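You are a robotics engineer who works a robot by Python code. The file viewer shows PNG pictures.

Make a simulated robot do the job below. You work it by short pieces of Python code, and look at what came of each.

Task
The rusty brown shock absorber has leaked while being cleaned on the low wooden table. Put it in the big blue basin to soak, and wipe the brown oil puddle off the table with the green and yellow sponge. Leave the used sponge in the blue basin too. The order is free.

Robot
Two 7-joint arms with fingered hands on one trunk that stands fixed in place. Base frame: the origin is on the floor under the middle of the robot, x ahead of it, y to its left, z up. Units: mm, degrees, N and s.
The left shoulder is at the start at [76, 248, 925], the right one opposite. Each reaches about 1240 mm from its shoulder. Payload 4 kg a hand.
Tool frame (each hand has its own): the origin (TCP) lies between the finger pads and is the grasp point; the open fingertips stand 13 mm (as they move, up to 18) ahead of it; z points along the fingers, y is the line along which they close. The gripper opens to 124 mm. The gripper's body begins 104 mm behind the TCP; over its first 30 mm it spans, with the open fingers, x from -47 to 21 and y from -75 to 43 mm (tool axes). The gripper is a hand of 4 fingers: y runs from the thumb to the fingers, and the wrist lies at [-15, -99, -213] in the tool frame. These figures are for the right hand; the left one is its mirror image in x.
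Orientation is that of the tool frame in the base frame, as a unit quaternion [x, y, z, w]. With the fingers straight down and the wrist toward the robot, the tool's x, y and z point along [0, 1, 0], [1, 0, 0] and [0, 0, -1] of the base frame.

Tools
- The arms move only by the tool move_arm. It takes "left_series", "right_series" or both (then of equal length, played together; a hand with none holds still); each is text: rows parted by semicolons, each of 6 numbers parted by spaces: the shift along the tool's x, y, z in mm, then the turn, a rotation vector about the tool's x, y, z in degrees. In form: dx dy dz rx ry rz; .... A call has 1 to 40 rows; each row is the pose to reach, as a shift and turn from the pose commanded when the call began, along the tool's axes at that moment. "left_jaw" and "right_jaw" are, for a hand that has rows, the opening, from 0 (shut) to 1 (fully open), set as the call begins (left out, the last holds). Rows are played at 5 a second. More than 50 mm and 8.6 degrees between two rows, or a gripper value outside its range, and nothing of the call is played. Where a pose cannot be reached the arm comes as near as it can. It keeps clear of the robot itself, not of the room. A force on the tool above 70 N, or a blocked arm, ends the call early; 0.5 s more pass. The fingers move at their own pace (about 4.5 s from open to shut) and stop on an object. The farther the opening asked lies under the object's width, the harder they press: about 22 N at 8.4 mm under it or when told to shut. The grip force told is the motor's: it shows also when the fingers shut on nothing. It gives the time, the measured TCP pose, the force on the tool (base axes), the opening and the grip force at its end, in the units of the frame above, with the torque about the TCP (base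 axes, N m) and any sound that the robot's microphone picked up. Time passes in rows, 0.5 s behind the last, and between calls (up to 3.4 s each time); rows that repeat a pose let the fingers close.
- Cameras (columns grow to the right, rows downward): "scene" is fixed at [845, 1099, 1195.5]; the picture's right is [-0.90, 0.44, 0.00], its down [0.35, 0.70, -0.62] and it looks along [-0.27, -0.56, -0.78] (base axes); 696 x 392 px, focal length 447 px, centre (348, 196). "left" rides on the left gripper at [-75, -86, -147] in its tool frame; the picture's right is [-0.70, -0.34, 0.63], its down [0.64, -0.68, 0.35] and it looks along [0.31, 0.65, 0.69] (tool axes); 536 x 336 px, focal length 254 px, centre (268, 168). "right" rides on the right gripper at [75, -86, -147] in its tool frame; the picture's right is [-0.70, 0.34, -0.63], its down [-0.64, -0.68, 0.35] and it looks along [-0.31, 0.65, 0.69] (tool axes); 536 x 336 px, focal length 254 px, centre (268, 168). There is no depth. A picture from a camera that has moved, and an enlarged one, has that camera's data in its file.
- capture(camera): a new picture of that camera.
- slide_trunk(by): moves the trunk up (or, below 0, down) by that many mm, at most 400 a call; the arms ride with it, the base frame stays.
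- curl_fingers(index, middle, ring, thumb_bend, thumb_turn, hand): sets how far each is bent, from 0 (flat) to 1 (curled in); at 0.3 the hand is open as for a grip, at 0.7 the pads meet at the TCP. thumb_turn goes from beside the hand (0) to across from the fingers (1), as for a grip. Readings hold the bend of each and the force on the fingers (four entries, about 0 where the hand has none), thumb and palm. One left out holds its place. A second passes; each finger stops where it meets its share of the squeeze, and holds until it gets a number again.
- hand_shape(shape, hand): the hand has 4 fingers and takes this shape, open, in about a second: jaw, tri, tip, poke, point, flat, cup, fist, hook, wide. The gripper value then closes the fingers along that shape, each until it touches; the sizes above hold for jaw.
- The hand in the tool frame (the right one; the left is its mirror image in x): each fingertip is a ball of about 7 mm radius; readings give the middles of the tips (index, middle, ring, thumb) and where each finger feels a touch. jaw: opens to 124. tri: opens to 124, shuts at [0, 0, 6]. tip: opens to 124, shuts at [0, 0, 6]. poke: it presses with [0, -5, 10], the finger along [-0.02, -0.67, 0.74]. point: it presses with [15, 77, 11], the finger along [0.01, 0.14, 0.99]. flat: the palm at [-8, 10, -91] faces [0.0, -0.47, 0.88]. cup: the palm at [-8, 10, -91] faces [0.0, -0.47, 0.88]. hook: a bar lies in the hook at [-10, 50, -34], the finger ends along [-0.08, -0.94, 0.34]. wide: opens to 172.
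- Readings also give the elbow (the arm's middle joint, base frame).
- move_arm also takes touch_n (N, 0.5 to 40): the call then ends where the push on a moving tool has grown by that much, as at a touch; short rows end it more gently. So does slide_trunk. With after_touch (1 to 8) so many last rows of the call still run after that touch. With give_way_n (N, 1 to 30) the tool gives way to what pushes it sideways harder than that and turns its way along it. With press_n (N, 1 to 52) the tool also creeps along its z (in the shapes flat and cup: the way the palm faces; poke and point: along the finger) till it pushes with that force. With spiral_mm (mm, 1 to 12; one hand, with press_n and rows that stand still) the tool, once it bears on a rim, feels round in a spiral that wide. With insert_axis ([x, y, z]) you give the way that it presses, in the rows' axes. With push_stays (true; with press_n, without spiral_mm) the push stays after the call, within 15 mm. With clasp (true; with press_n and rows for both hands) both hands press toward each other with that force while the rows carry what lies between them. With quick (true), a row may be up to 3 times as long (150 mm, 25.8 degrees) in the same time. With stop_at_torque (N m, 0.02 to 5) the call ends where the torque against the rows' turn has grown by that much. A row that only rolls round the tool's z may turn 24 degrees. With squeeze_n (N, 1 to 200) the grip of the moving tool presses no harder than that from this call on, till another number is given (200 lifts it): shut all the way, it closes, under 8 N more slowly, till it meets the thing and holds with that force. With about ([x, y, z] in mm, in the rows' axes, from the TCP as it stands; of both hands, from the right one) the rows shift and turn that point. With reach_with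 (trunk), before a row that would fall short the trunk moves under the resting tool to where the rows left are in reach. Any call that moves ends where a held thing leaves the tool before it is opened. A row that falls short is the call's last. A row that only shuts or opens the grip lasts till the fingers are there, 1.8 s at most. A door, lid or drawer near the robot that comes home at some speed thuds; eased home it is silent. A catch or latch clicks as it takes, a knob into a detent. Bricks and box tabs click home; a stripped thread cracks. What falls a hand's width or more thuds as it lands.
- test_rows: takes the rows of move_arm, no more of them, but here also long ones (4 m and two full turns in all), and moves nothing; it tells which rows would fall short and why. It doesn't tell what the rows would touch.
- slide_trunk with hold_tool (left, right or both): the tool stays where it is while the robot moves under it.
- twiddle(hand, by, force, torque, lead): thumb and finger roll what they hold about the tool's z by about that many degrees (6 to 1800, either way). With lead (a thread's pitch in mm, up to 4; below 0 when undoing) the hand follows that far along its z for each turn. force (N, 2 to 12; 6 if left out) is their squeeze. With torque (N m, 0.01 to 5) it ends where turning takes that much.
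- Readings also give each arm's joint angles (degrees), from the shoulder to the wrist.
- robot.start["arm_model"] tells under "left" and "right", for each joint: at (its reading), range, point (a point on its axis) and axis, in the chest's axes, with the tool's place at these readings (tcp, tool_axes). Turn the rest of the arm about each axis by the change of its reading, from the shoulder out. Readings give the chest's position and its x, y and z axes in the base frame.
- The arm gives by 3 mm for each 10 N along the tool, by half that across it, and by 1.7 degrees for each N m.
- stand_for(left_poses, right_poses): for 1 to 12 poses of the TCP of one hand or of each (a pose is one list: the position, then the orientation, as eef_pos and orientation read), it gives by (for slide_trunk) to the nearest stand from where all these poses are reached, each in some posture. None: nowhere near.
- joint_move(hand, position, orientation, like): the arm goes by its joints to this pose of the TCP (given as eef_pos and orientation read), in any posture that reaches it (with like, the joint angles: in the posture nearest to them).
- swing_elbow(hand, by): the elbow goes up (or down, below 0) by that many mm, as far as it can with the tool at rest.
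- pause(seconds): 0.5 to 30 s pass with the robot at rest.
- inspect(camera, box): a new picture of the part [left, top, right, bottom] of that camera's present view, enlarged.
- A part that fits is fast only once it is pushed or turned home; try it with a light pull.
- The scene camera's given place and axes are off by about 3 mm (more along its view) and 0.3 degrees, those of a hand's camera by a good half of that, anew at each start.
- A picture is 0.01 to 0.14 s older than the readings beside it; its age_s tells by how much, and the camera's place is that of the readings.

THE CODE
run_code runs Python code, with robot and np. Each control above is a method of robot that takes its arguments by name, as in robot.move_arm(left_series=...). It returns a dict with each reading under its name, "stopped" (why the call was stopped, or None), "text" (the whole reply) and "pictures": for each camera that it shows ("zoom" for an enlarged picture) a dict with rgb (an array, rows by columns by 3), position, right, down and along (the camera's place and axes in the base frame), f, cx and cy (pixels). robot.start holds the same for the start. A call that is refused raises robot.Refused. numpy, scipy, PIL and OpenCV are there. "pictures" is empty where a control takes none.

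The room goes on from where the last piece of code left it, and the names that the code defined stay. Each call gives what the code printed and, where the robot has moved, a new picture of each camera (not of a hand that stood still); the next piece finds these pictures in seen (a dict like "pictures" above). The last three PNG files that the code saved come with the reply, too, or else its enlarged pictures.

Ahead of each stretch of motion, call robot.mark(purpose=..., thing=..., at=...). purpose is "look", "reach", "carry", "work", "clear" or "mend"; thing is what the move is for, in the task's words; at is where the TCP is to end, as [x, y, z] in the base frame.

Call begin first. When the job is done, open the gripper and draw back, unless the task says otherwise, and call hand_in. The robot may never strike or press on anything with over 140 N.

Request:
begin()

```text
The code runs in /workdir/runs/start0.
time: 0.0
left_eef_pos: [481.0, 520.1, 530.0]
left_orientation: [0.707, 0.707, -0.001, 0.0]
left_ft_force: [-0.4, -0.1, -0.3]
left_moment: [-0.03, 0.0, 0.0]
left_grip_width: 123.6
left_finger_force: 0.2
left_shape: jaw
left_bend: [0.3, 0.3, 0.3, 0.3, 0.98]
left_finger forces: [0.0, 0.0, 0.0, 0.1, 0.0, 0.0]
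left_fingertips: [[-7.8, 68.8, 5.2], [9.2, 68.7, 5.2], [26.3, 69.7, 0.3], [0.4, -69.3, 1.7]]
left_joint angles: [-17.9, 54.0, 29.9, 135.1, 46.9, -66.7, 23.4]
left_elbow: [-71.3, 678.8, 670.7]
right_eef_pos: [845.3, 45.6, 571.0]
right_orientation: [0.707, 0.707, -0.002, 0.001]
right_ft_force: [-1.1, 0.3, 0.4]
right_moment: [-0.01, 0.0, 0.01]
right_grip_width: 123.6
right_finger_force: 0.0
right_shape: jaw
right_bend: [0.3, 0.3, 0.3, 0.3, 0.98]
right_finger forces: [0.0, 0.1, 0.0, 0.1, 0.0, 0.0]
right_fingertips: [[7.9, 68.9, 5.2], [-9.4, 68.8, 4.6], [-25.9, 70.1, 0.3], [0.0, -69.0, 0.8]]
right_joint angles: [62.0, 6.3, -40.3, 94.3, 8.8, -94.6, 40.8]
right_elbow: [451.6, -281.0, 568.2]
trunk travel left (down, up): [-105.0, 373.0]
chest position: [41.8, 3.1, 936.0]
chest axes: [[0.9444, -0.0012, -0.3287], [0.0, 1.0, -0.0036], [0.3287, 0.0034, 0.9444]]
at 0 s; pictures: scene, right, left
```

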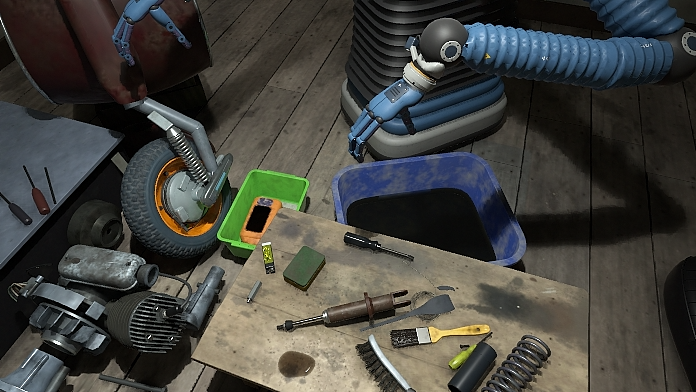

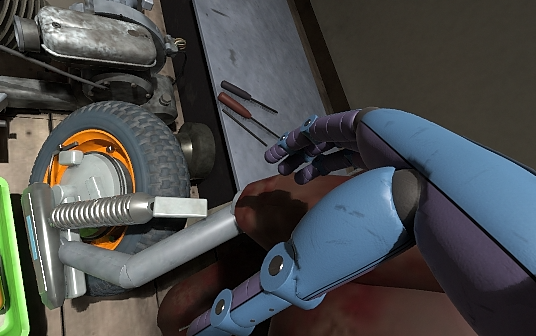

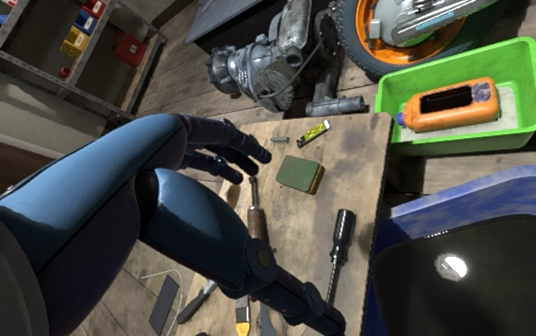

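```python
import numpy as np, json
from PIL import Image
st=robot.start
print(st.keys())
for k,p in st['pictures'].items():
    print(k,{a:(b if a!='rgb' else b.shape) for a,b in p.items()})
print(json.dumps(st['arm_model'],default=lambda o:np.asarray(o).tolist()))
r=robot.inspect(camera='scene',box=[180,190,430,392])
z=r['pictures']['zoom']; print({a:(b if a!='rgb' else b.shape) for a,b in z.items()})
r=robot.inspect(camera='scene',box=[320,130,560,290])
r=robot.inspect(camera='scene',box=[340,240,600,392])
```

```text
dict_keys(['stopped', 'text', 'time', 'left_eef_pos', 'left_orientation', 'left_ft_force', 'left_moment', 'left_grip_width', 'left_finger_force', 'left_shape', 'left_bend', 'left_finger forces', 'left_fingertips', 'left_joint angles', 'left_elbow', 'right_eef_pos', 'right_orientation', 'right_ft_force', 'right_moment', 'right_grip_width', 'right_finger_force', 'right_shape', 'right_bend', 'right_finger forces', 'right_fingertips', 'right_joint angles', 'right_elbow', 'trunk travel left (down, up)', 'chest position', 'chest axes', 'pictures', 'arm_model'])
scene {'position': array([ 845. , 1099. , 1195.5]), 'right': array([-0.8975,  0.441 ,  0.    ]), 'down': array([ 0.3458,  0.7038, -0.6205]), 'along': array([-0.2737, -0.5569, -0.7842]), 'f': 446.7, 'cx': 348.0, 'cy': 196.0, 'age_s': 0.025, 'rgb': (392, 696, 3)}
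right {'position': array([759.4, 120.6, 718.2]), 'right': array([ 0.3379, -0.6955,  0.6341]), 'down': array([-0.6829, -0.6448, -0.3433]), 'along': array([ 0.6476, -0.317 , -0.6929]), 'f': 254.1, 'cx': 268.0, 'cy': 168.0, 'age_s': 0.037, 'rgb': (336, 536, 3)}
left {'position': array([395.7, 444.2, 676.4]), 'right': array([-0.3377, -0.6963, -0.6333]), 'down': array([-0.6812,  0.6451, -0.346 ]), 'along': array([ 0.6495,  0.3147, -0.6922]), 'f': 254.1, 'cx': 268.0, 'cy': 168.0, 'age_s': 0.05, 'rgb': (336, 536, 3)}
{"left": {"at": [-17.92, 53.97, 29.9, 135.05, 46.91, -66.71, 23.4], "range": [[-66.0, 170.0], [-23.0, 147.0], [-147.0, 147.0], [2.0, 144.0], [-164.0, 164.0], [-115.0, 115.0], [-172.0, 172.0]], "point": [[35.2, 159.4, 1.4], [35.1, 244.7, 1.7], [7.1, 371.2, -85.3], [-23.6, 676.9, -283.8], [118.7, 649.2, -221.2], [378.7, 529.8, -64.3], [424.5, 530.1, -94.7]], "axis": [[0.0012, -1.0, -0.0034], [0.9528, 0.0021, -0.3035], [0.1795, -0.8104, 0.5577], [0.2627, -0.5069, -0.821], [-0.7968, 0.3659, -0.4809], [-0.2179, -0.9163, -0.3361], [-0.8328, -0.005, 0.5536]], "slides": [false, false, false, false, false, false, false], "tcp": [543.0, 516.1, -232.6], "tool_axes": [[-0.0021, 1.0, 0.0059], [0.9433, 0.0, 0.3319], [0.3319, 0.0063, -0.9433]]}, "right": {"at": [62.04, 6.34, -40.33, 94.32, 8.77, -94.63, 40.76], "range": [[-66.0, 170.0], [-23.0, 147.0], [-147.0, 147.0], [2.0, 144.0], [-164.0, 164.0], [-115.0, 115.0], [-172.0, 172.0]], "point": [[35.6, -166.1, 0.3], [35.7, -251.4, 0.1], [172.9, -268.2, -72.1], [508.5, -284.0, -216.9], [595.4, -186.6, -128.0], [709.5, 24.8, 92.9], [755.3, 25.1, 62.4]], "axis": [[0.0012, -1.0, -0.0034], [-0.465, 0.0024, -0.8853], [0.88, -0.1078, -0.4625], [0.2273, -0.7595, 0.6095], [0.3495, 0.6478, 0.6769], [0.3632, -0.7596, 0.5394], [0.8326, 0.0048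, -0.5539]], "slides": [false, false, false, false, false, false, false], "tcp": [873.7, 41.1, -75.3], "tool_axes": [[-0.0021, 1.0, 0.0055], [0.9434, 0.0002, 0.3316], [0.3316, 0.0059, -0.9434]]}}
{'position': array([ 845. , 1099. , 1195.5]), 'right': array([-0.8975,  0.441 ,  0.    ]), 'down': array([ 0.3458,  0.7038, -0.6205]), 'along': array([-0.2737, -0.5569, -0.7842]), 'f': 866.9, 'cx': 431.4, 'cy': 11.6, 'age_s': 0.025, 'rgb': (392, 696, 3)}
at 0 s; pictures: 002_zoom.png, 003_zoom.png, 004_zoom.png
```

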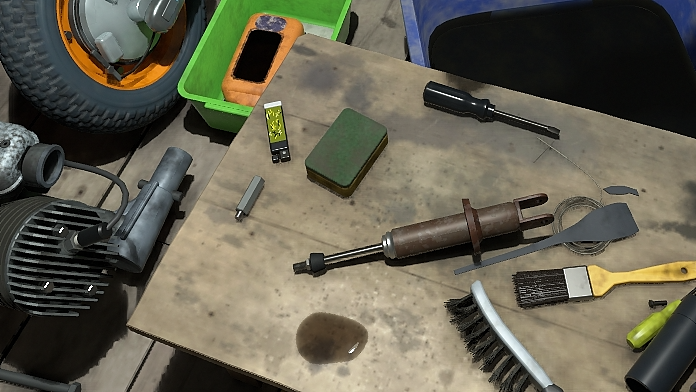

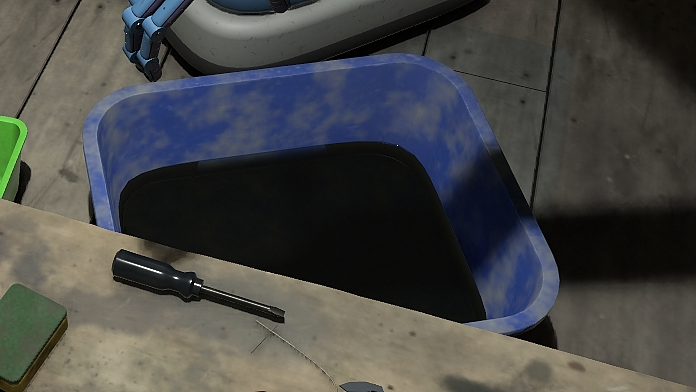

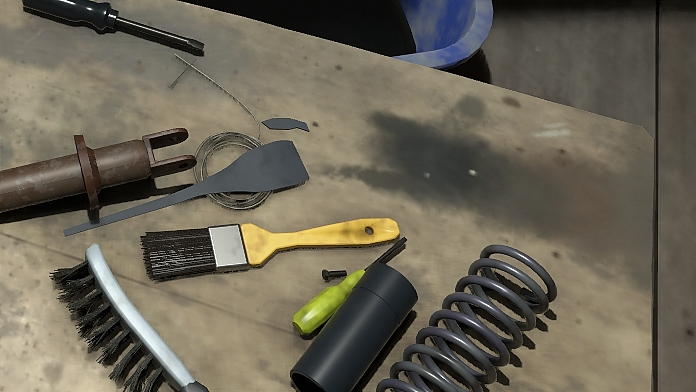

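```python
def ray(p,u,v):
    d=np.array(p['along'])+np.array(p['right'])*(u-p['cx'])/p['f']+np.array(p['down'])*(v-p['cy'])/p['f']
    return np.array(p['position'],float),d/np.linalg.norm(d)
def onz(p,u,v,z):
    o,d=ray(p,u,v); return o+d*(z-o[2])/d[2]
def proj(p,X):
    d=np.array(X,float)-np.array(p['position']); a=d@np.array(p['along'])
    return np.array([p['cx']+p['f']*(d@np.array(p['right']))/a,p['cy']+p['f']*(d@np.array(p['down']))/a])
def tri(*obs):
    A=np.zeros((3,3));b=np.zeros(3);rs=[]
    for p,u,v in obs:
        o,d=ray(p,u,v);M=np.eye(3)-np.outer(d,d);A+=M;b+=M@o;rs.append((o,M))
    X=np.linalg.solve(A,b)
    return X.round(1),[round(float(np.linalg.norm(M@(X-o))),1) for o,M in rs]
def zoom(cam,box,name=None):
    z=robot.inspect(camera=cam,box=box)['pictures']['zoom']
    if name: Image.fromarray(np.asarray(z['rgb']).astype(np.uint8)).save(name)
    return z
S0=st['pictures']['scene'];L0=st['pictures']['left'];R0=st['pictures']['right']
LA=zoom('left',[230,95,410,215],'a.png')
SA=zoom('scene',[215,200,365,310],'b.png')
LB=zoom('left',[170,170,400,336],'c.png')
```

```text
at 0 s; pictures: a.png, b.png, c.png
```

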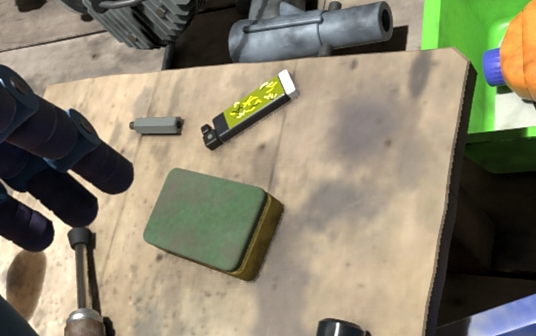

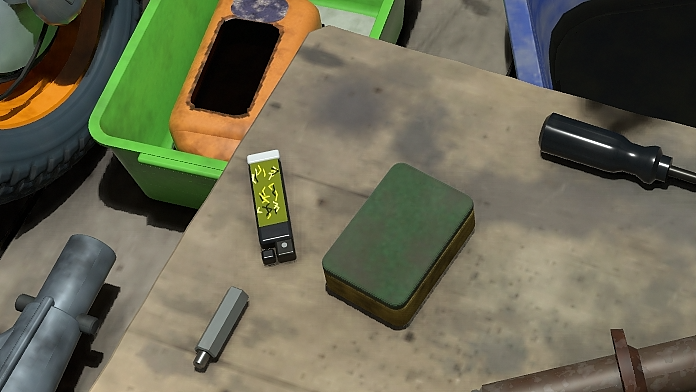

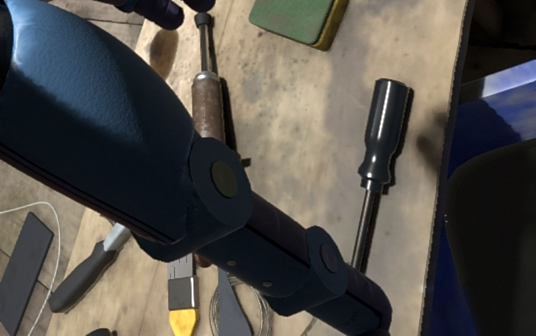

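```python
print('corner',tri((LA,452,47),(SA,311,32)),tri((LA,470,62),(SA,326,26)))
for s,l in [((398,159),(271,188)),((477,197),(237,275)),((402,311),(140,237)),((319,267),(171,165))]:
    print('sponge',tri((SA,*s),(LA,*l)))
print('bottom B',tri((SA,476,221),(LA,250,282)))
print('lighter',tri((SA,263,156),(LA,287,83)))
print('hex',tri((SA,197,368),(LA,131,125)))
SB=zoom('scene',[265,275,425,365],'a.png')
SC=zoom('scene',[255,325,345,392],'b.png')
SD=zoom('scene',[340,275,460,345],'c.png')
```

```text
corner (array([697.5, 376.9, 244. ]), [5.3, 5.3]) (array([684. , 374.6, 239. ]), [3.7, 3.7])
sponge (array([687.5, 524.7, 269.4]), [5.4, 5.4])
sponge (array([651.1, 577.5, 269.7]), [4.1, 4.1])
sponge (array([730.9, 631.3, 271.3]), [7.0, 7.0])
sponge (array([766. , 578.7, 271. ]), [6.0, 6.0])
bottom B (array([654.8, 580.1, 245.1]), [4.8, 4.8])
lighter (array([766.8, 470.7, 251.4]), [4.0, 4.0])
hex (array([859.2, 599.3, 246.9]), [5.1, 5.1])
at 0 s; pictures: a.png, b.png, c.png
```

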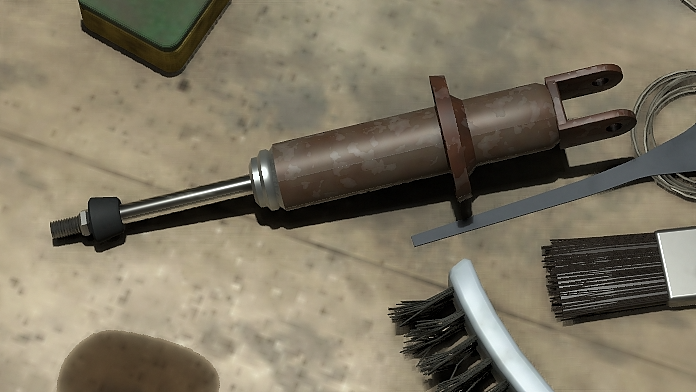

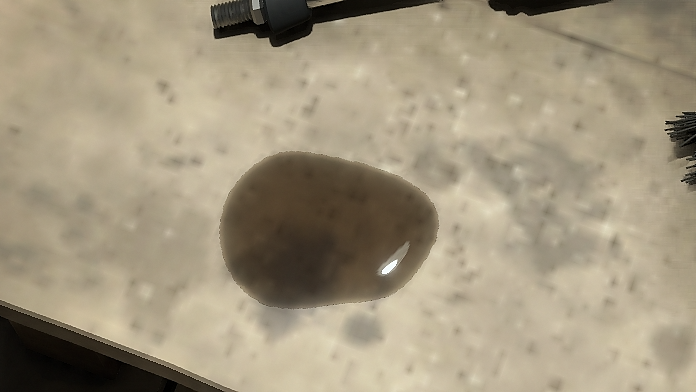

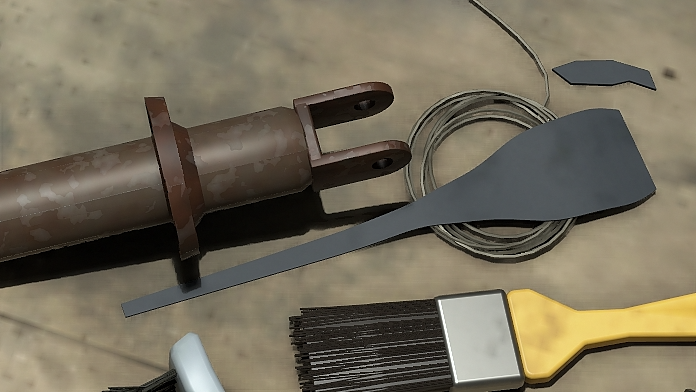

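```python
np.set_printoptions(precision=1,suppress=True)
ZT=242
print('bumper',tri((SB,105,216),(LA,80,238)))
print('collar',tri((SB,265,180),(LB,205,76)))
for n,(u,v),z in [('tip',(51,230),254),('bump',(105,216),256),('body0',(277,177),266),('flange',(448,138),276),('body1',(552,116),282),('fork',(628,97),286)]:
    print(n,onz(SB,u,v,z))
print('body w',onz(SB,272,144,266)-onz(SB,285,209,266))
print('flange w',onz(SB,436,76,276)-onz(SB,463,200,276))
for u,v in [(220,230),(290,152),(438,220),(280,307),(385,297),(395,175)]:
    print('puddle',onz(SC,u,v,ZT))
for u,v in [(192,357),(283,207),(588,290),(280,391),(587,390)]:
    print('table',onz(S0,u,v,ZT))
import cv2
def ortho(p,z,x0,x1,y0,y1,s=1.0):
    # picture: up=+x, left=+y
    xs=np.arange(x1,x0,-1/s);ys=np.arange(y1,y0,-1/s)
    X,Y=np.meshgrid(xs,ys,indexing='ij')
    D=np.stack([X,Y,np.full_like(X,z)],-1)-np.array(p['position'])
    a=D@np.array(p['along'])
    u=p['cx']+p['f']*(D@np.array(p['right']))/a;v=p['cy']+p['f']*(D@np.array(p['down']))/a
    u[a<0]=-1
    im=cv2.remap(np.asarray(p['rgb']).astype(np.uint8),u.astype(np.float32),v.astype(np.float32),cv2.INTER_CUBIC)
    im=np.ascontiguousarray(im)
    st_=100 if s<2 else 50
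    for x in range(int(np.ceil(x0/st_))*st_,x1,st_):
        r=int((x1-x)*s);im[r,::4]=(255,255,0);cv2.putText(im,str(x),(2,r-2),0,0.4,(255,255,0))
    for y in range(int(np.ceil((y0+1)/st_))*st_,y1,st_):
        c=int((y1-y)*s);im[::4,c]=(0,255,255);cv2.putText(im,str(y),(c+2,12),0,0.4,(0,255,255))
    return im
Image.fromarray(ortho(S0,ZT,51,1000,150,1100,0.9)).save('a.png')
Image.fromarray(ortho(L0,ZT,51,1000,150,1100,0.9)).save('b.png')
LC=zoom('left',[330,150,536,336],'c.png')
```

```text
bumper (array([793.7, 691.1, 252.7]), [5.1, 5.1])
collar (array([716.6, 712.2, 262.8]), [7.2, 7.2])
tip [817.3 690.6 254. ]
bump [790.5 696.6 256. ]
body0 [705.9 720.  266. ]
flange [621.3 743.3 276. ]
body1 [570.1 758.3 282. ]
fork [531.7 767.7 286. ]
body w [ -8.5 -34.2   0. ]
flange w [-18.9 -65.1   0. ]
puddle [842.1 761.1 242. ]
puddle [809.3 746.1 242. ]
puddle [770.6 792.3 242. ]
puddle [832.6 795.5 242. ]
puddle [798.1 808.6 242. ]
puddle [778.2 770.7 242. ]
table [1000.5  666.4  242. ]
table [684.5 378.9 242. ]
table [132.9 919.9 242. ]
table [857.5 812.7 242. ]
table [ 298.7 1085.2  242. ]
at 0 s; pictures: a.png, b.png, c.png
```

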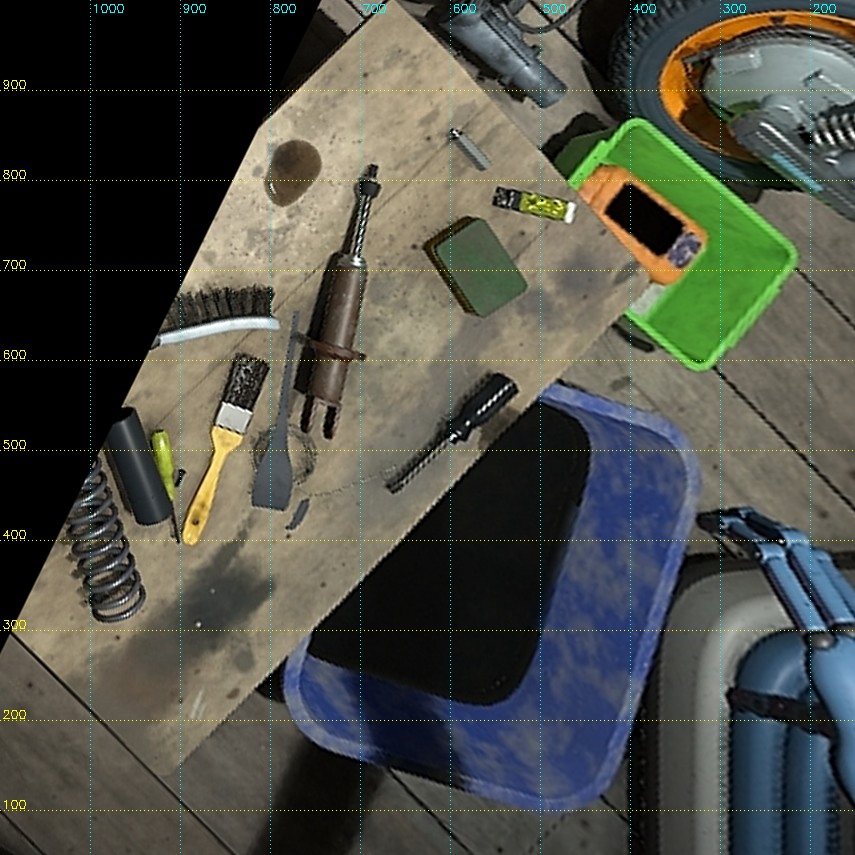

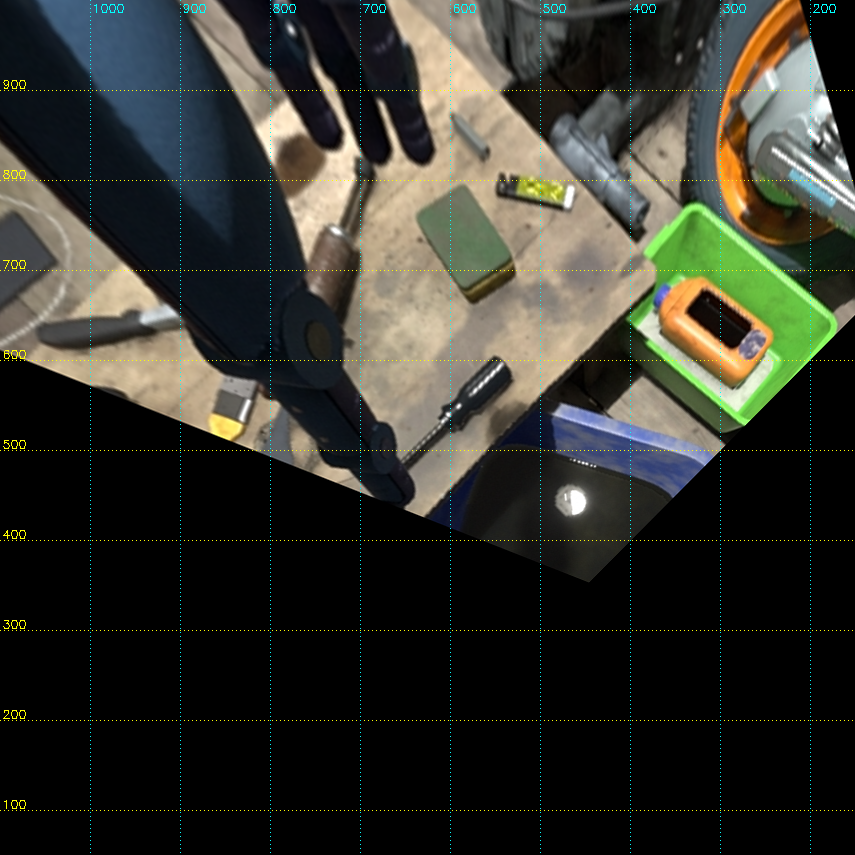

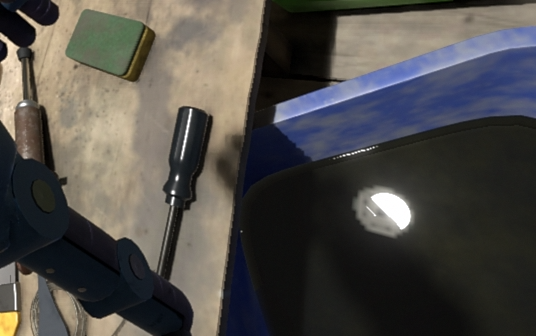

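```python
SE=zoom('scene',[320,130,560,290])
def pair(z,a,b,*box,s=1.0):
    return np.hstack([ortho(a,z,*box,s),ortho(b,z,*box,s)])
Image.fromarray(pair(180,SE,LC,1,650,220,850)).save('a.png')
Image.fromarray(pair(40,SE,LC,1,650,220,850)).save('b.png')
im=np.asarray(SE['rgb']).astype(float)
Image.fromarray((255*(im/255)**0.5).astype(np.uint8)).resize((1392,784)).save('c.png')
```

```text
at 0 s; pictures: a.png, b.png, c.png
```

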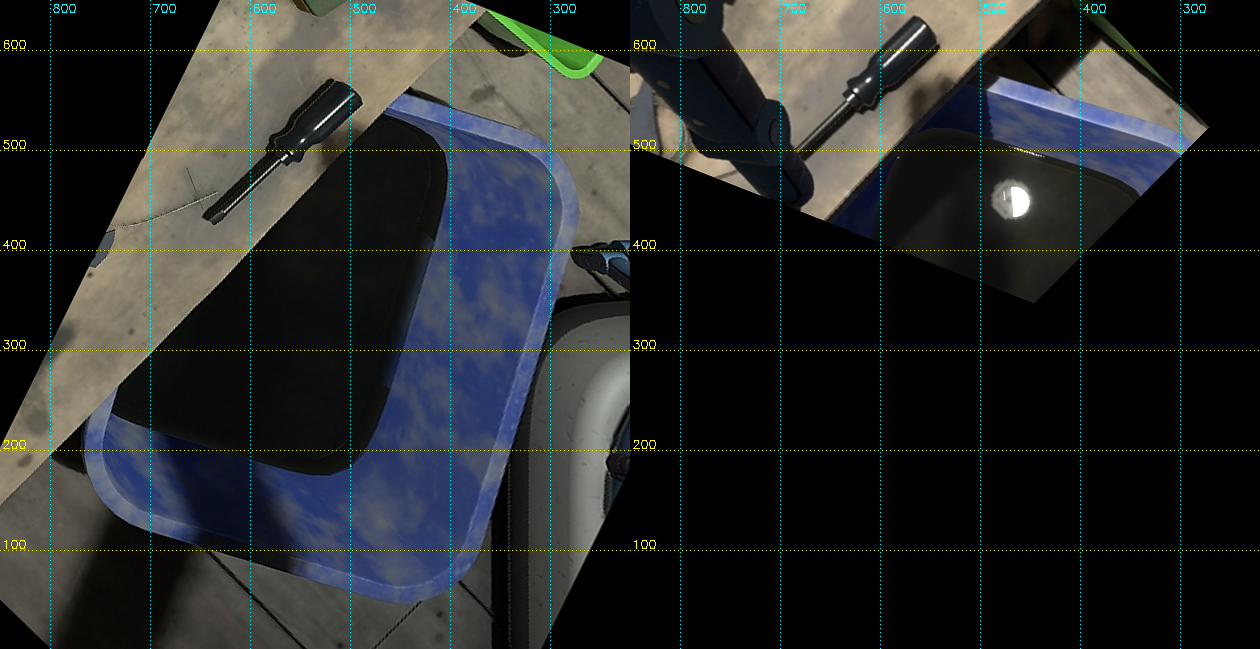

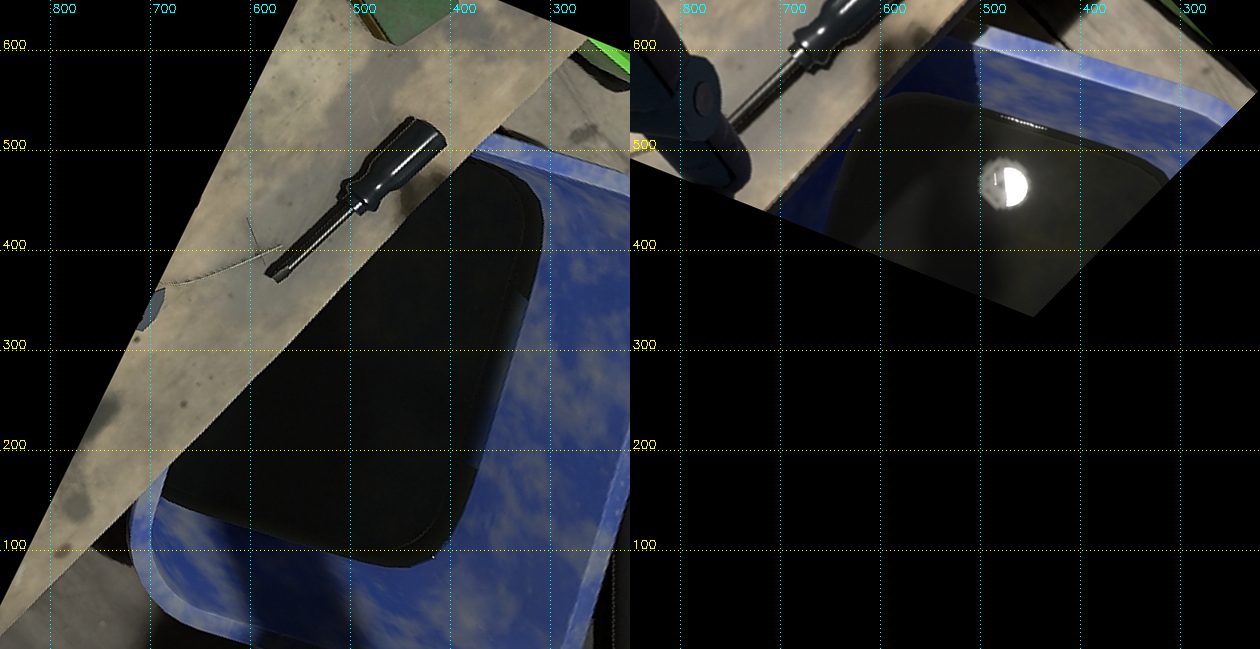

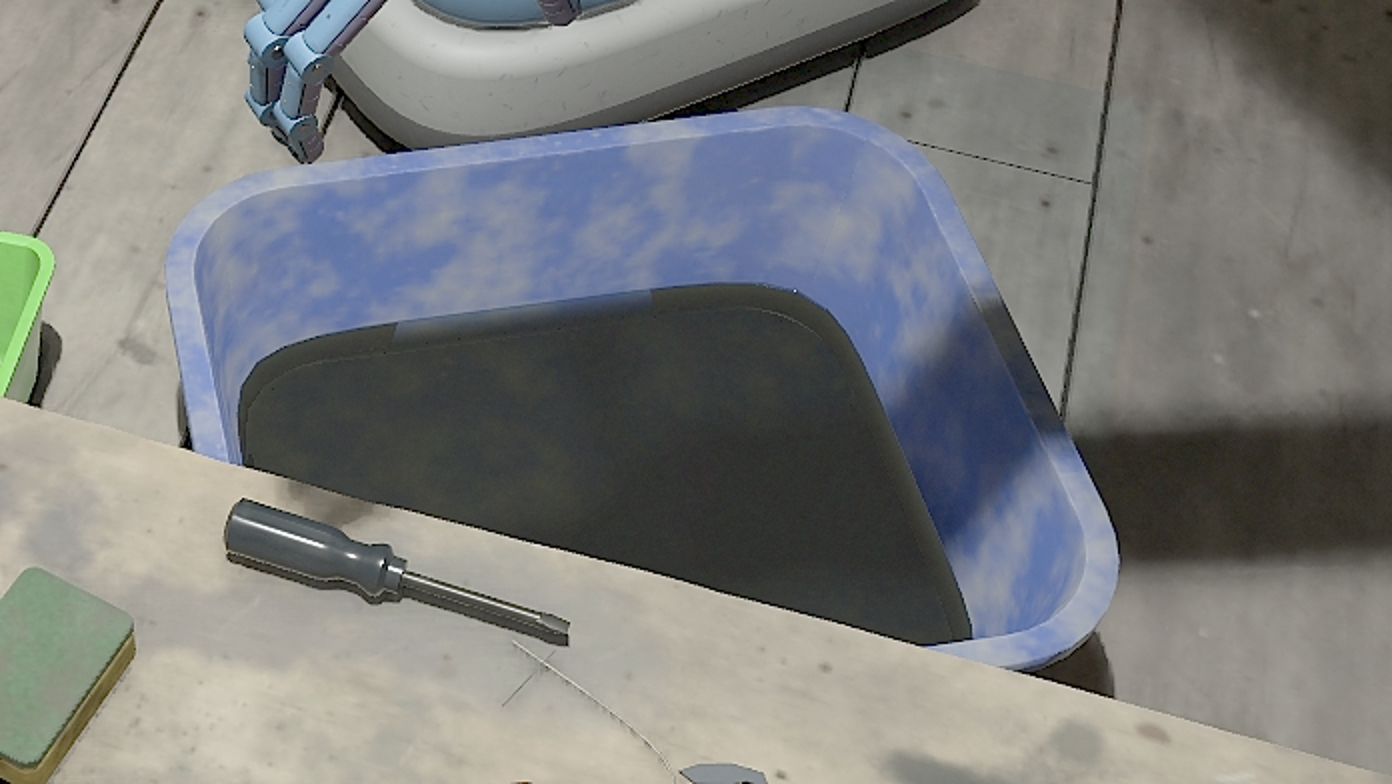

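```python
from scipy.spatial.transform import Rotation as Rot, Slerp
from scipy.interpolate import BSpline
def Ryaw(a):
    a=np.radians(a);y=np.array([np.cos(a),np.sin(a),0]);z=np.array([0,0,-1.]);return Rot.from_matrix(np.stack([np.cross(y,z),y,z],1))
cmd={'p':np.array(st['left_eef_pos'],float),'R':Rot.from_quat(st['left_orientation'])}
def rows_of(poses,base=None):
    b=base or cmd
    out=[]
    for p,R in poses:
        d=b['R'].inv().apply(np.array(p,float)-b['p']);rv=(b['R'].inv()*R).as_rotvec(degrees=True)
        out.append(' '.join('%.2f'%v for v in [*d,*rv]))
    return '; '.join(out)
def path(ctrl,R1=None,step=40,astep=7,rspan=(0,1),base=None,nmin=3):
    b=base or cmd
    P=np.array([b['p']]+[np.array(c,float) for c in ctrl]);k=min(2,len(P)-1)
    kn=np.r_[[0]*k,np.linspace(0,1,len(P)-k+1),[1]*k]
    C=BSpline(kn,P,k)(np.linspace(0,1,600));s=np.r_[0,np.cumsum(np.linalg.norm(np.diff(C,axis=0),axis=1))];L=s[-1]
    R1=b['R'] if R1 is None else R1
    sl=Slerp([0,1],Rot.concatenate([b['R'],R1]))
    def ease(t,a=0.25):
        t=np.clip(t,0,1);v=1/(1-a)
        return np.where(t<a,v*t*t/(2*a),np.where(t>1-a,1-v*(1-t)**2/(2*a),v*(t-a/2)))
    for n in range(nmin,41):
        f=ease(np.arange(n+1)/n)
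        ps=np.stack([np.interp(f*L,s,C[:,i]) for i in range(3)],1)
        Rs=sl(ease((f-rspan[0])/(rspan[1]-rspan[0]),0.1))
        if np.linalg.norm(np.diff(ps,axis=0),axis=1).max()<=step and np.degrees((Rs[:-1].inv()*Rs[1:]).magnitude()).max()<=astep: break
    return [(ps[i],Rs[i]) for i in range(1,n+1)]
def show(r):
    for k in ['stopped','time','left_eef_pos','left_orientation','left_ft_force','left_moment','left_grip_width','left_finger_force','left_finger forces','left_fingertips','left_joint angles','left_elbow','chest position']:
        print(k,r.get(k))
    for k in r:
        if k not in st and not k.startswith('right'): print(k,r[k])
def go(poses,**kw):
    global last
    r=robot.move_arm(left_series=rows_of(poses),**kw);last=r
    if r['stopped'] or 'press_n' in kw:
        cmd['p']=np.array(r['left_eef_pos'],float);cmd['R']=Rot.from_quat(r['left_orientation'])
    else:
        cmd['p']=np.array(poses[-1][0],float);cmd['R']=poses[-1][1]
    show(r);return r
RS=Ryaw(75)
print(robot.test_rows(left_series=rows_of([([668,730,370],RS),([668,730,270],RS),([668,730,380],RS),([320,520,380],RS),([320,520,35],RS)]))['text'])
for a in (124.5,-55.5,34.5):
    R=Ryaw(a)
    print(a,robot.test_rows(left_series=rows_of([([320,520,380],RS),([709,578,360],R),([709,578,266],R),([860,740,266],R),([760,830,266],R),([600,700,380],R),([300,500,380],R),([300,500,50],R)]))['text'])
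```

```text
every row is in reach
left fingertips at the last pose, as now bent (base frame): [[346.0, 585.0, 32.0], [329.0, 589.0, 32.0], [313.0, 594.0, 37.0], [302.0, 453.0, 35.0]]
124.5 left hand would fall short: row 4, 5 (row 4: the arm is stretched; short by 20.0 mm and 0.0 degrees; another posture of the arm reaches the last pose; with reach_with the robot looks for a place from which the rows are in reach)
left fingertips at the last pose, as now bent (base frame): [[268.0, 562.0, 46.0], [254.0, 552.0, 46.0], [239.0, 543.0, 51.0], [339.0, 443.0, 50.0]]
-55.5 left hand would fall short: row 4, 5 (row 4: the arm is stretched; short by 40.0 mm and 0.0 degrees; another posture of the arm reaches the last pose; with reach_with the robot looks for a place from which the rows are in reach)
left fingertips at the last pose, as now bent (base frame): [[333.0, 439.0, 46.0], [347.0, 448.0, 46.0], [361.0, 457.0, 51.0], [261.0, 557.0, 50.0]]
34.5 every row is in reach
left fingertips at the last pose, as now bent (base frame): [[361.0, 533.0, 46.0], [352.0, 547.0, 46.0], [343.0, 561.0, 52.0], [243.0, 461.0, 50.0]]
at 0 s; pictures: scene
```

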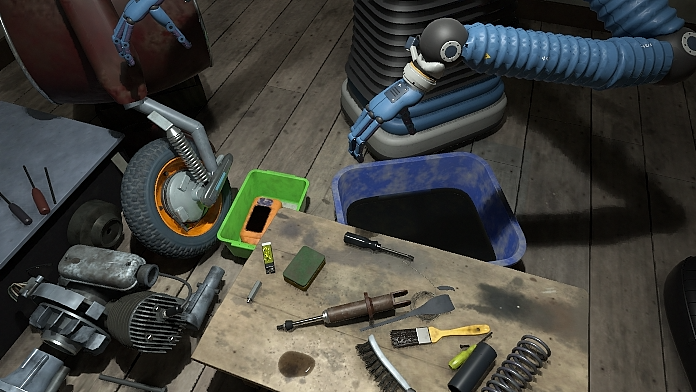

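```python
robot.mark(purpose='reach',thing='rusty brown shock absorber',at=[668,731,270])
P=path([[640,700,470],[668,731,350]],RS,step=40,astep=7.5)
print(len(P))
r=go(P,left_jaw=0.56)
L1=robot.capture(camera='left')['pictures']['left']
Image.fromarray(np.asarray(L1['rgb']).astype(np.uint8)).resize((1072,672),Image.LANCZOS).save('a.png')
L1z=zoom('left',[250,100,536,336],'b.png')
```

```text
15
stopped None
time 4.1
left_eef_pos [666.3, 731.7, 351.8]
left_orientation [0.131, 0.991, 0.0, 0.001]
left_ft_force [0.0, -0.4, 0.2]
left_moment [0.02, -0.01, 0.02]
left_grip_width 68.6
left_finger_force 0.0
left_finger forces [0.0, 0.1, 0.0, 0.0, 0.0, 0.0]
left_fingertips [[-8.6, 41.6, 4.5], [8.9, 41.7, 4.8], [25.3, 42.7, 0.5], [0.2, -42.2, 5.5]]
left_joint angles [23.8, 41.9, 2.7, 90.2, 6.2, -85.1, 72.6]
left_elbow [146.9, 597.3, 543.4]
chest position [42.4, 3.2, 936.5]
left joints allow a turn about the tool's z of [240.0, -160.0]
at 4 s; pictures: scene, left, a.png, b.png
```

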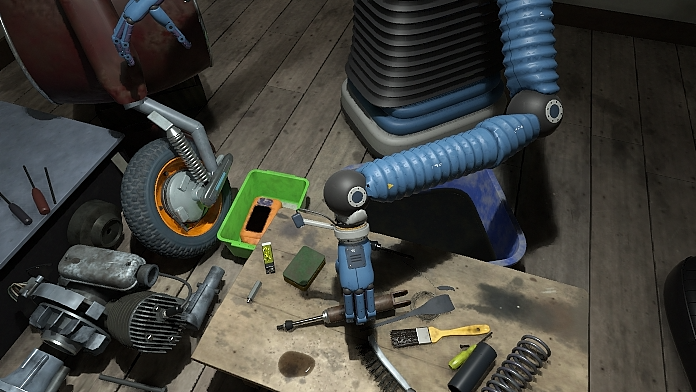

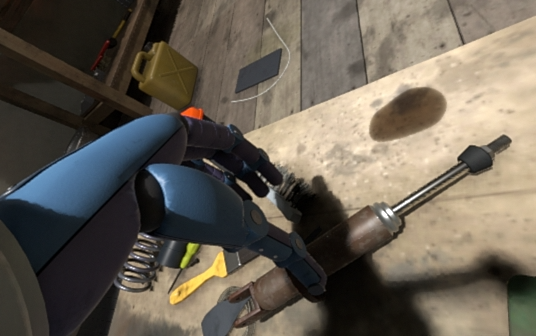

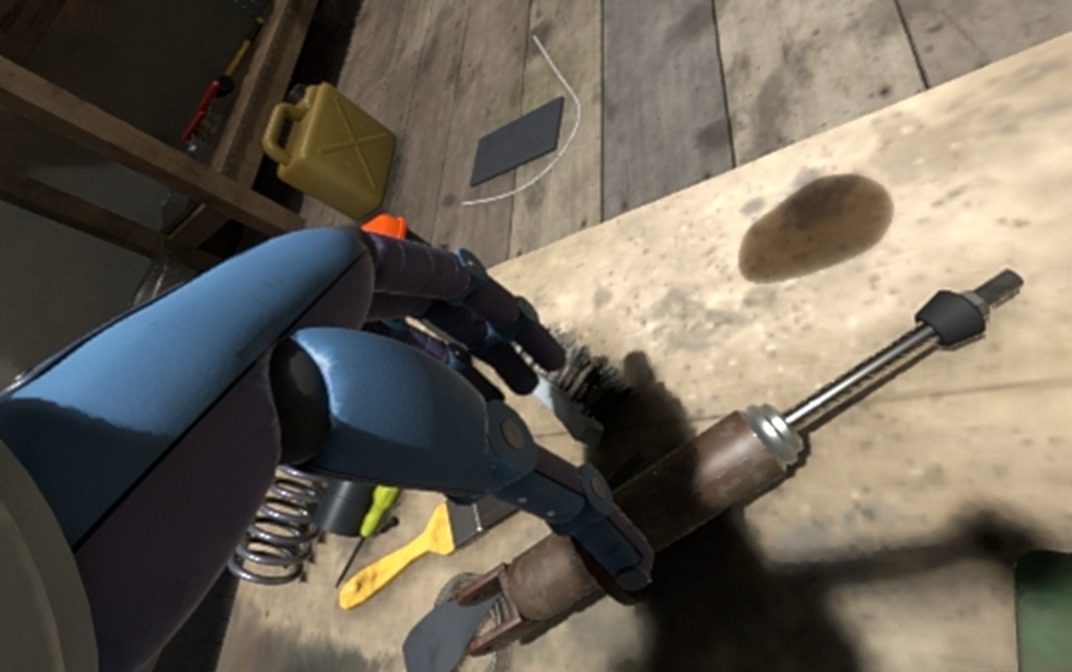

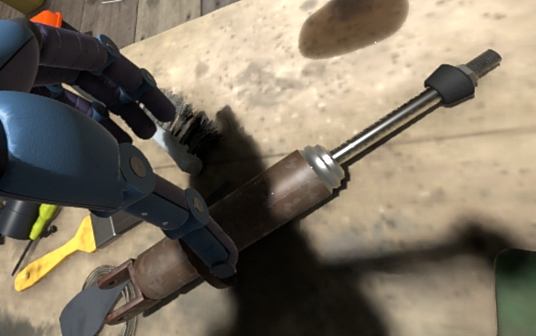

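```python
print('tip',tri((L1z,496,56),(SB,51,230)))
print('bumper',tri((L1z,451,85),(SB,105,216)),tri((L1z,451,85),(LA,80,238)))
print('rod/collar',tri((L1z,333,159),(SB,253,184)))
print('fork1',tri((L1,458/2,601/2),(SB,636,118)))
print('fork2',tri((L1,468/2,652/2),(SB,622,74)))
print('brush tip',tri((L1,595/2,440/2),(SB,461,262)))
print('scraper tip',tri((L1,639/2,456/2),(SB,413,241)))
Image.fromarray(pair(268,SB,L1,500,860,640,840,s=2.5)).save('a.png')
Image.fromarray(pair(242,SC,L1,700,900,660,860,s=3)).save('b.png')
S1=zoom('scene',[320,280,400,340])
im=np.ascontiguousarray(np.asarray(S1['rgb']).astype(np.uint8))
def tips(r): return Rot.from_quat(r['left_orientation']).apply(np.array(r['left_fingertips']))+np.array(r['left_eef_pos'])
for t in tips(last):
    cv2.circle(im,tuple(int(round(x)) for x in proj(S1,t)),3,(255,0,0),-1)
Image.fromarray(im).save('c.png')
```

```text
tip (array([818.2, 687.3, 248.3]), [1.3, 1.3])
bumper (array([791.9, 693.9, 252.2]), [1.9, 1.9]) (array([793.6, 689.1, 256.6]), [3.1, 3.1])
rod/collar (array([718.9, 714.6, 258.3]), [1.7, 1.7])
fork1 (array([533.9, 778.5, 281.5]), [1.5, 1.5])
fork2 (array([526.9, 754.2, 281.5]), [0.7, 0.7])
brush tip (array([643.5, 794.6, 249.2]), [3.8, 3.8])
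scraper tip (array([655.9, 770.9, 239.8]), [1.6, 1.6])
Traceback (most recent call last):
  File "code8", line 8, in <module>
    Image.fromarray(pair(268,SB,L1,500,860,640,840,s=2.5)).save('a.png')
                    ~~~~^^^^^^^^^^^^^^^^^^^^^^^^^^^^^^^^^
  File "code5", line 3, in pair
    return np.hstack([ortho(a,z,*box,s),ortho(b,z,*box,s)])
                      ~~~~~^^^^^^^^^^^^
  File "code4", line 26, in ortho
    r=int((x1-x)*s);im[r,::4]=(255,255,0);cv2.putText(im,str(x),(2,r-2),0,0.4,(255,255,0))
                    ~~^^^^^^^
IndexError: index 900 is out of bounds for axis 0 with size 900
at 4 s; pictures: none, as the robot has not moved
```

```python
Image.fromarray(pair(265,SB,L1,501,860,640,840,s=2.5)).save('a.png')
Image.fromarray(pair(240,SC,L1,701,900,660,860,s=3)).save('b.png')
S1=zoom('scene',[320,280,400,340])
im=np.ascontiguousarray(np.asarray(S1['rgb']).astype(np.uint8))
def tips(r): return Rot.from_quat(r['left_orientation']).apply(np.array(r['left_fingertips']))+np.array(r['left_eef_pos'])
for t in tips(last):
    cv2.circle(im,tuple(int(round(x)) for x in proj(S1,t)),3,(255,0,0),-1)
Image.fromarray(im).save('c.png')
```

```text
at 4 s; pictures: a.png, b.png, c.png
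```

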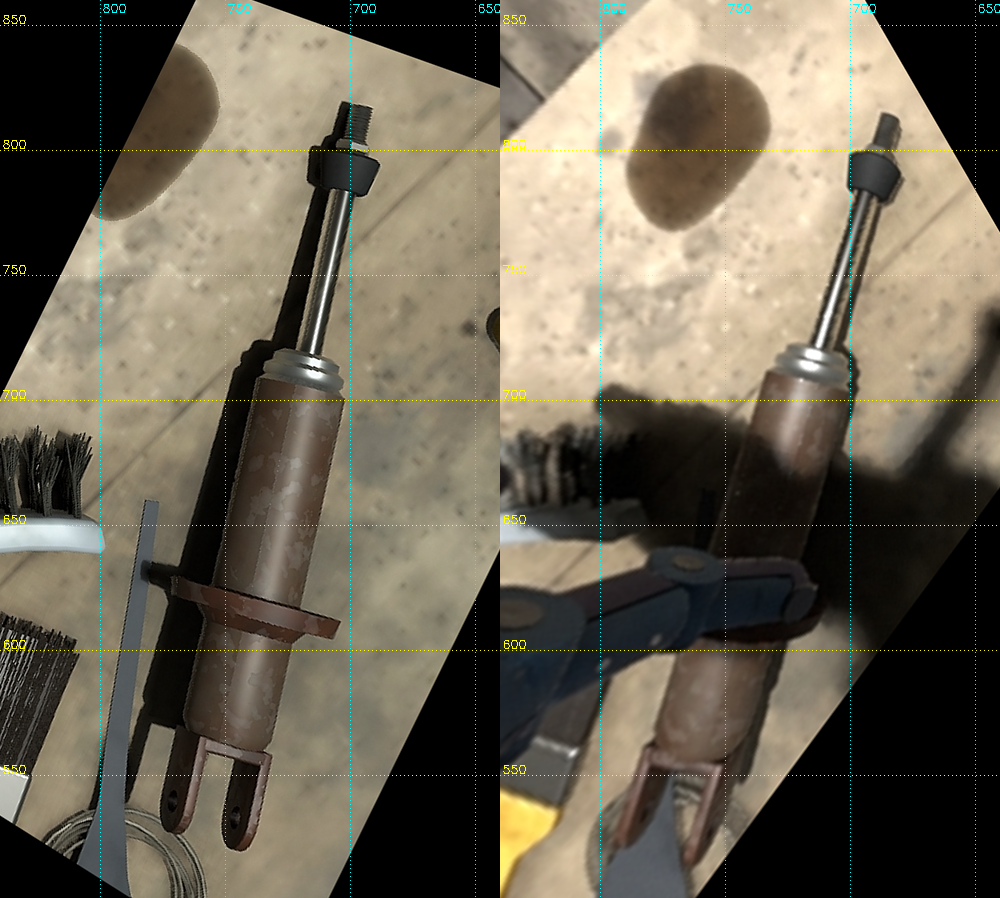

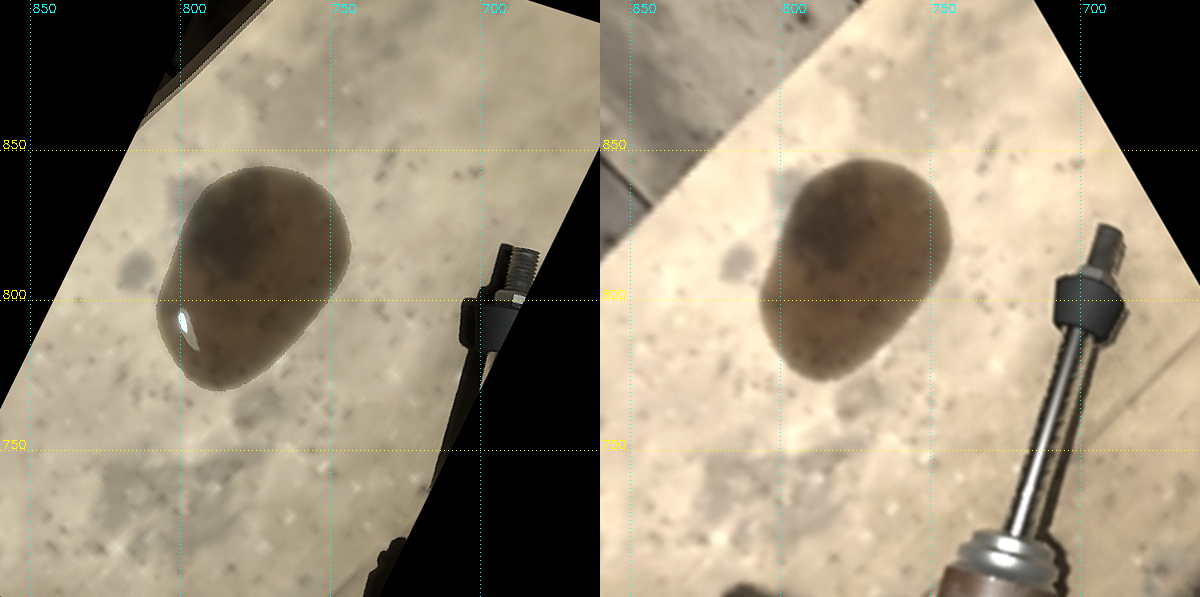

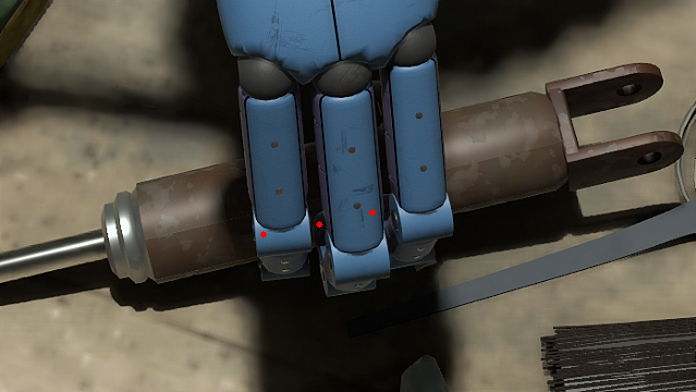

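```python
ZT=240
robot.mark(purpose='reach',thing='rusty brown shock absorber',at=[668,729,262])
r=go(path([[668,729,262]],step=22))
if not r['stopped'] and np.linalg.norm(r['left_ft_force'])<4:
    r=go([(cmd['p'],cmd['R'])],left_jaw=0)
z=zoom('scene',[290,260,430,360],'a.png')
```

```text
stopped None
time 5.6
left_eef_pos [667.2, 726.9, 262.2]
left_orientation [0.132, 0.991, 0.0, 0.001]
left_ft_force [1.0, -0.7, 0.0]
left_moment [-0.02, 0.01, 0.0]
left_grip_width 68.6
left_finger_force 0.0
left_finger forces [0.0, 0.0, 0.0, 0.1, 0.0, 0.0]
left_fingertips [[-8.6, 41.6, 4.5], [8.9, 41.7, 4.8], [25.3, 42.7, 0.5], [0.2, -42.2, 5.5]]
left_joint angles [24.1, 38.6, -0.3, 82.1, 2.8, -76.9, 74.9]
left_elbow [150.6, 571.9, 523.3]
chest position [42.6, 3.2, 936.2]
left joints allow a turn about the tool's z of [230.0, -150.0]
stopped None
time 8.3
left_eef_pos [667.7, 729.2, 264.3]
left_orientation [0.132, 0.991, 0.002, 0.001]
left_ft_force [0.0, 1.7, 2.0]
left_moment [0.12, -0.03, -0.02]
left_grip_width 33.9
left_finger_force 22.2
left_finger forces [14.2, 7.6, 4.7, 0.0, 25.6, 0.0]
left_fingertips [[-9.1, 15.9, 5.4], [9.2, 15.5, 5.5], [26.4, 16.8, 0.6], [-0.4, -32.0, 8.2]]
left_joint angles [24.0, 38.6, -0.3, 82.1, 2.7, -76.7, 75.0]
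left_elbow [149.1, 573.3, 525.5]
chest position [42.5, 3.1, 936.2]
left_mean force [0.28, 0.19, 0.48]
left_touch [[-8.8, 11.9, 3.8], [8.8, 12.0, 2.5], [26.3, 12.0, 0.1], [-2.2, -15.5, -13.8]]
left joints allow a turn about the tool's z of [230.0, -150.0]
at 8 s; pictures: scene, left, a.png
```

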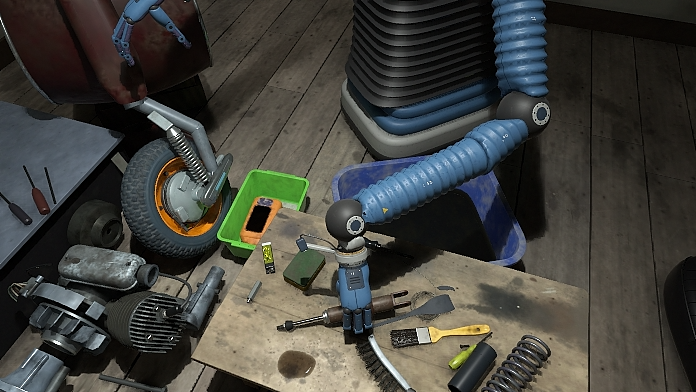

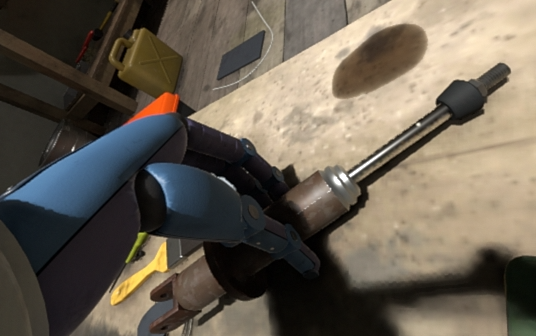

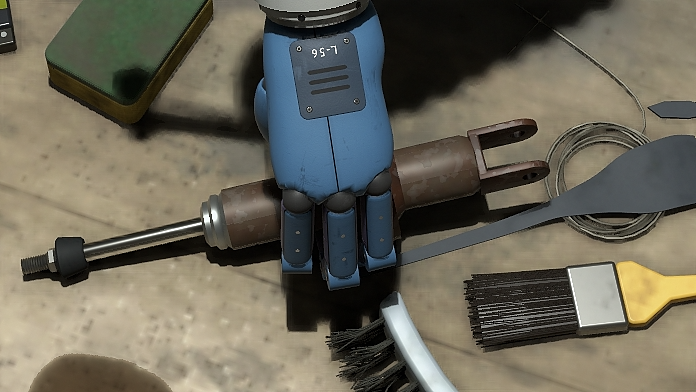

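```python
L2=seen['left']
robot.mark(purpose='carry',thing='rusty brown shock absorber',at=[305,535,35])
r=go(path([[662,725,335]],step=20))
z=zoom('left',[130,50,536,336],'a.png')
z=zoom('scene',[260,250,430,360],'b.png')
```

```text
stopped None
time 9.7
left_eef_pos [661.1, 725.3, 337.3]
left_orientation [0.13, 0.991, 0.002, 0.001]
left_ft_force [-0.2, 0.6, -6.0]
left_moment [0.05, -0.03, -0.02]
left_grip_width 31.1
left_finger_force 22.0
left_finger forces [13.3, 5.1, 0.0, 0.0, 15.8, 0.1]
left_fingertips [[-6.7, 15.7, 6.2], [9.3, 12.7, 3.9], [25.9, 8.9, -2.2], [1.4, -30.3, 8.0]]
left_joint angles [22.6, 41.4, 2.6, 90.4, 5.5, -84.2, 73.4]
left_elbow [137.4, 592.3, 536.8]
chest position [42.9, 3.6, 934.4]
left_touch [[-7.2, 12.1, 4.2], [6.8, 8.5, 5.1], None, [-1.3, -20.8, -3.4]]
left joints allow a turn about the tool's z of [240.0, -60.0]
at 10 s; pictures: scene, left, a.png, b.png
```

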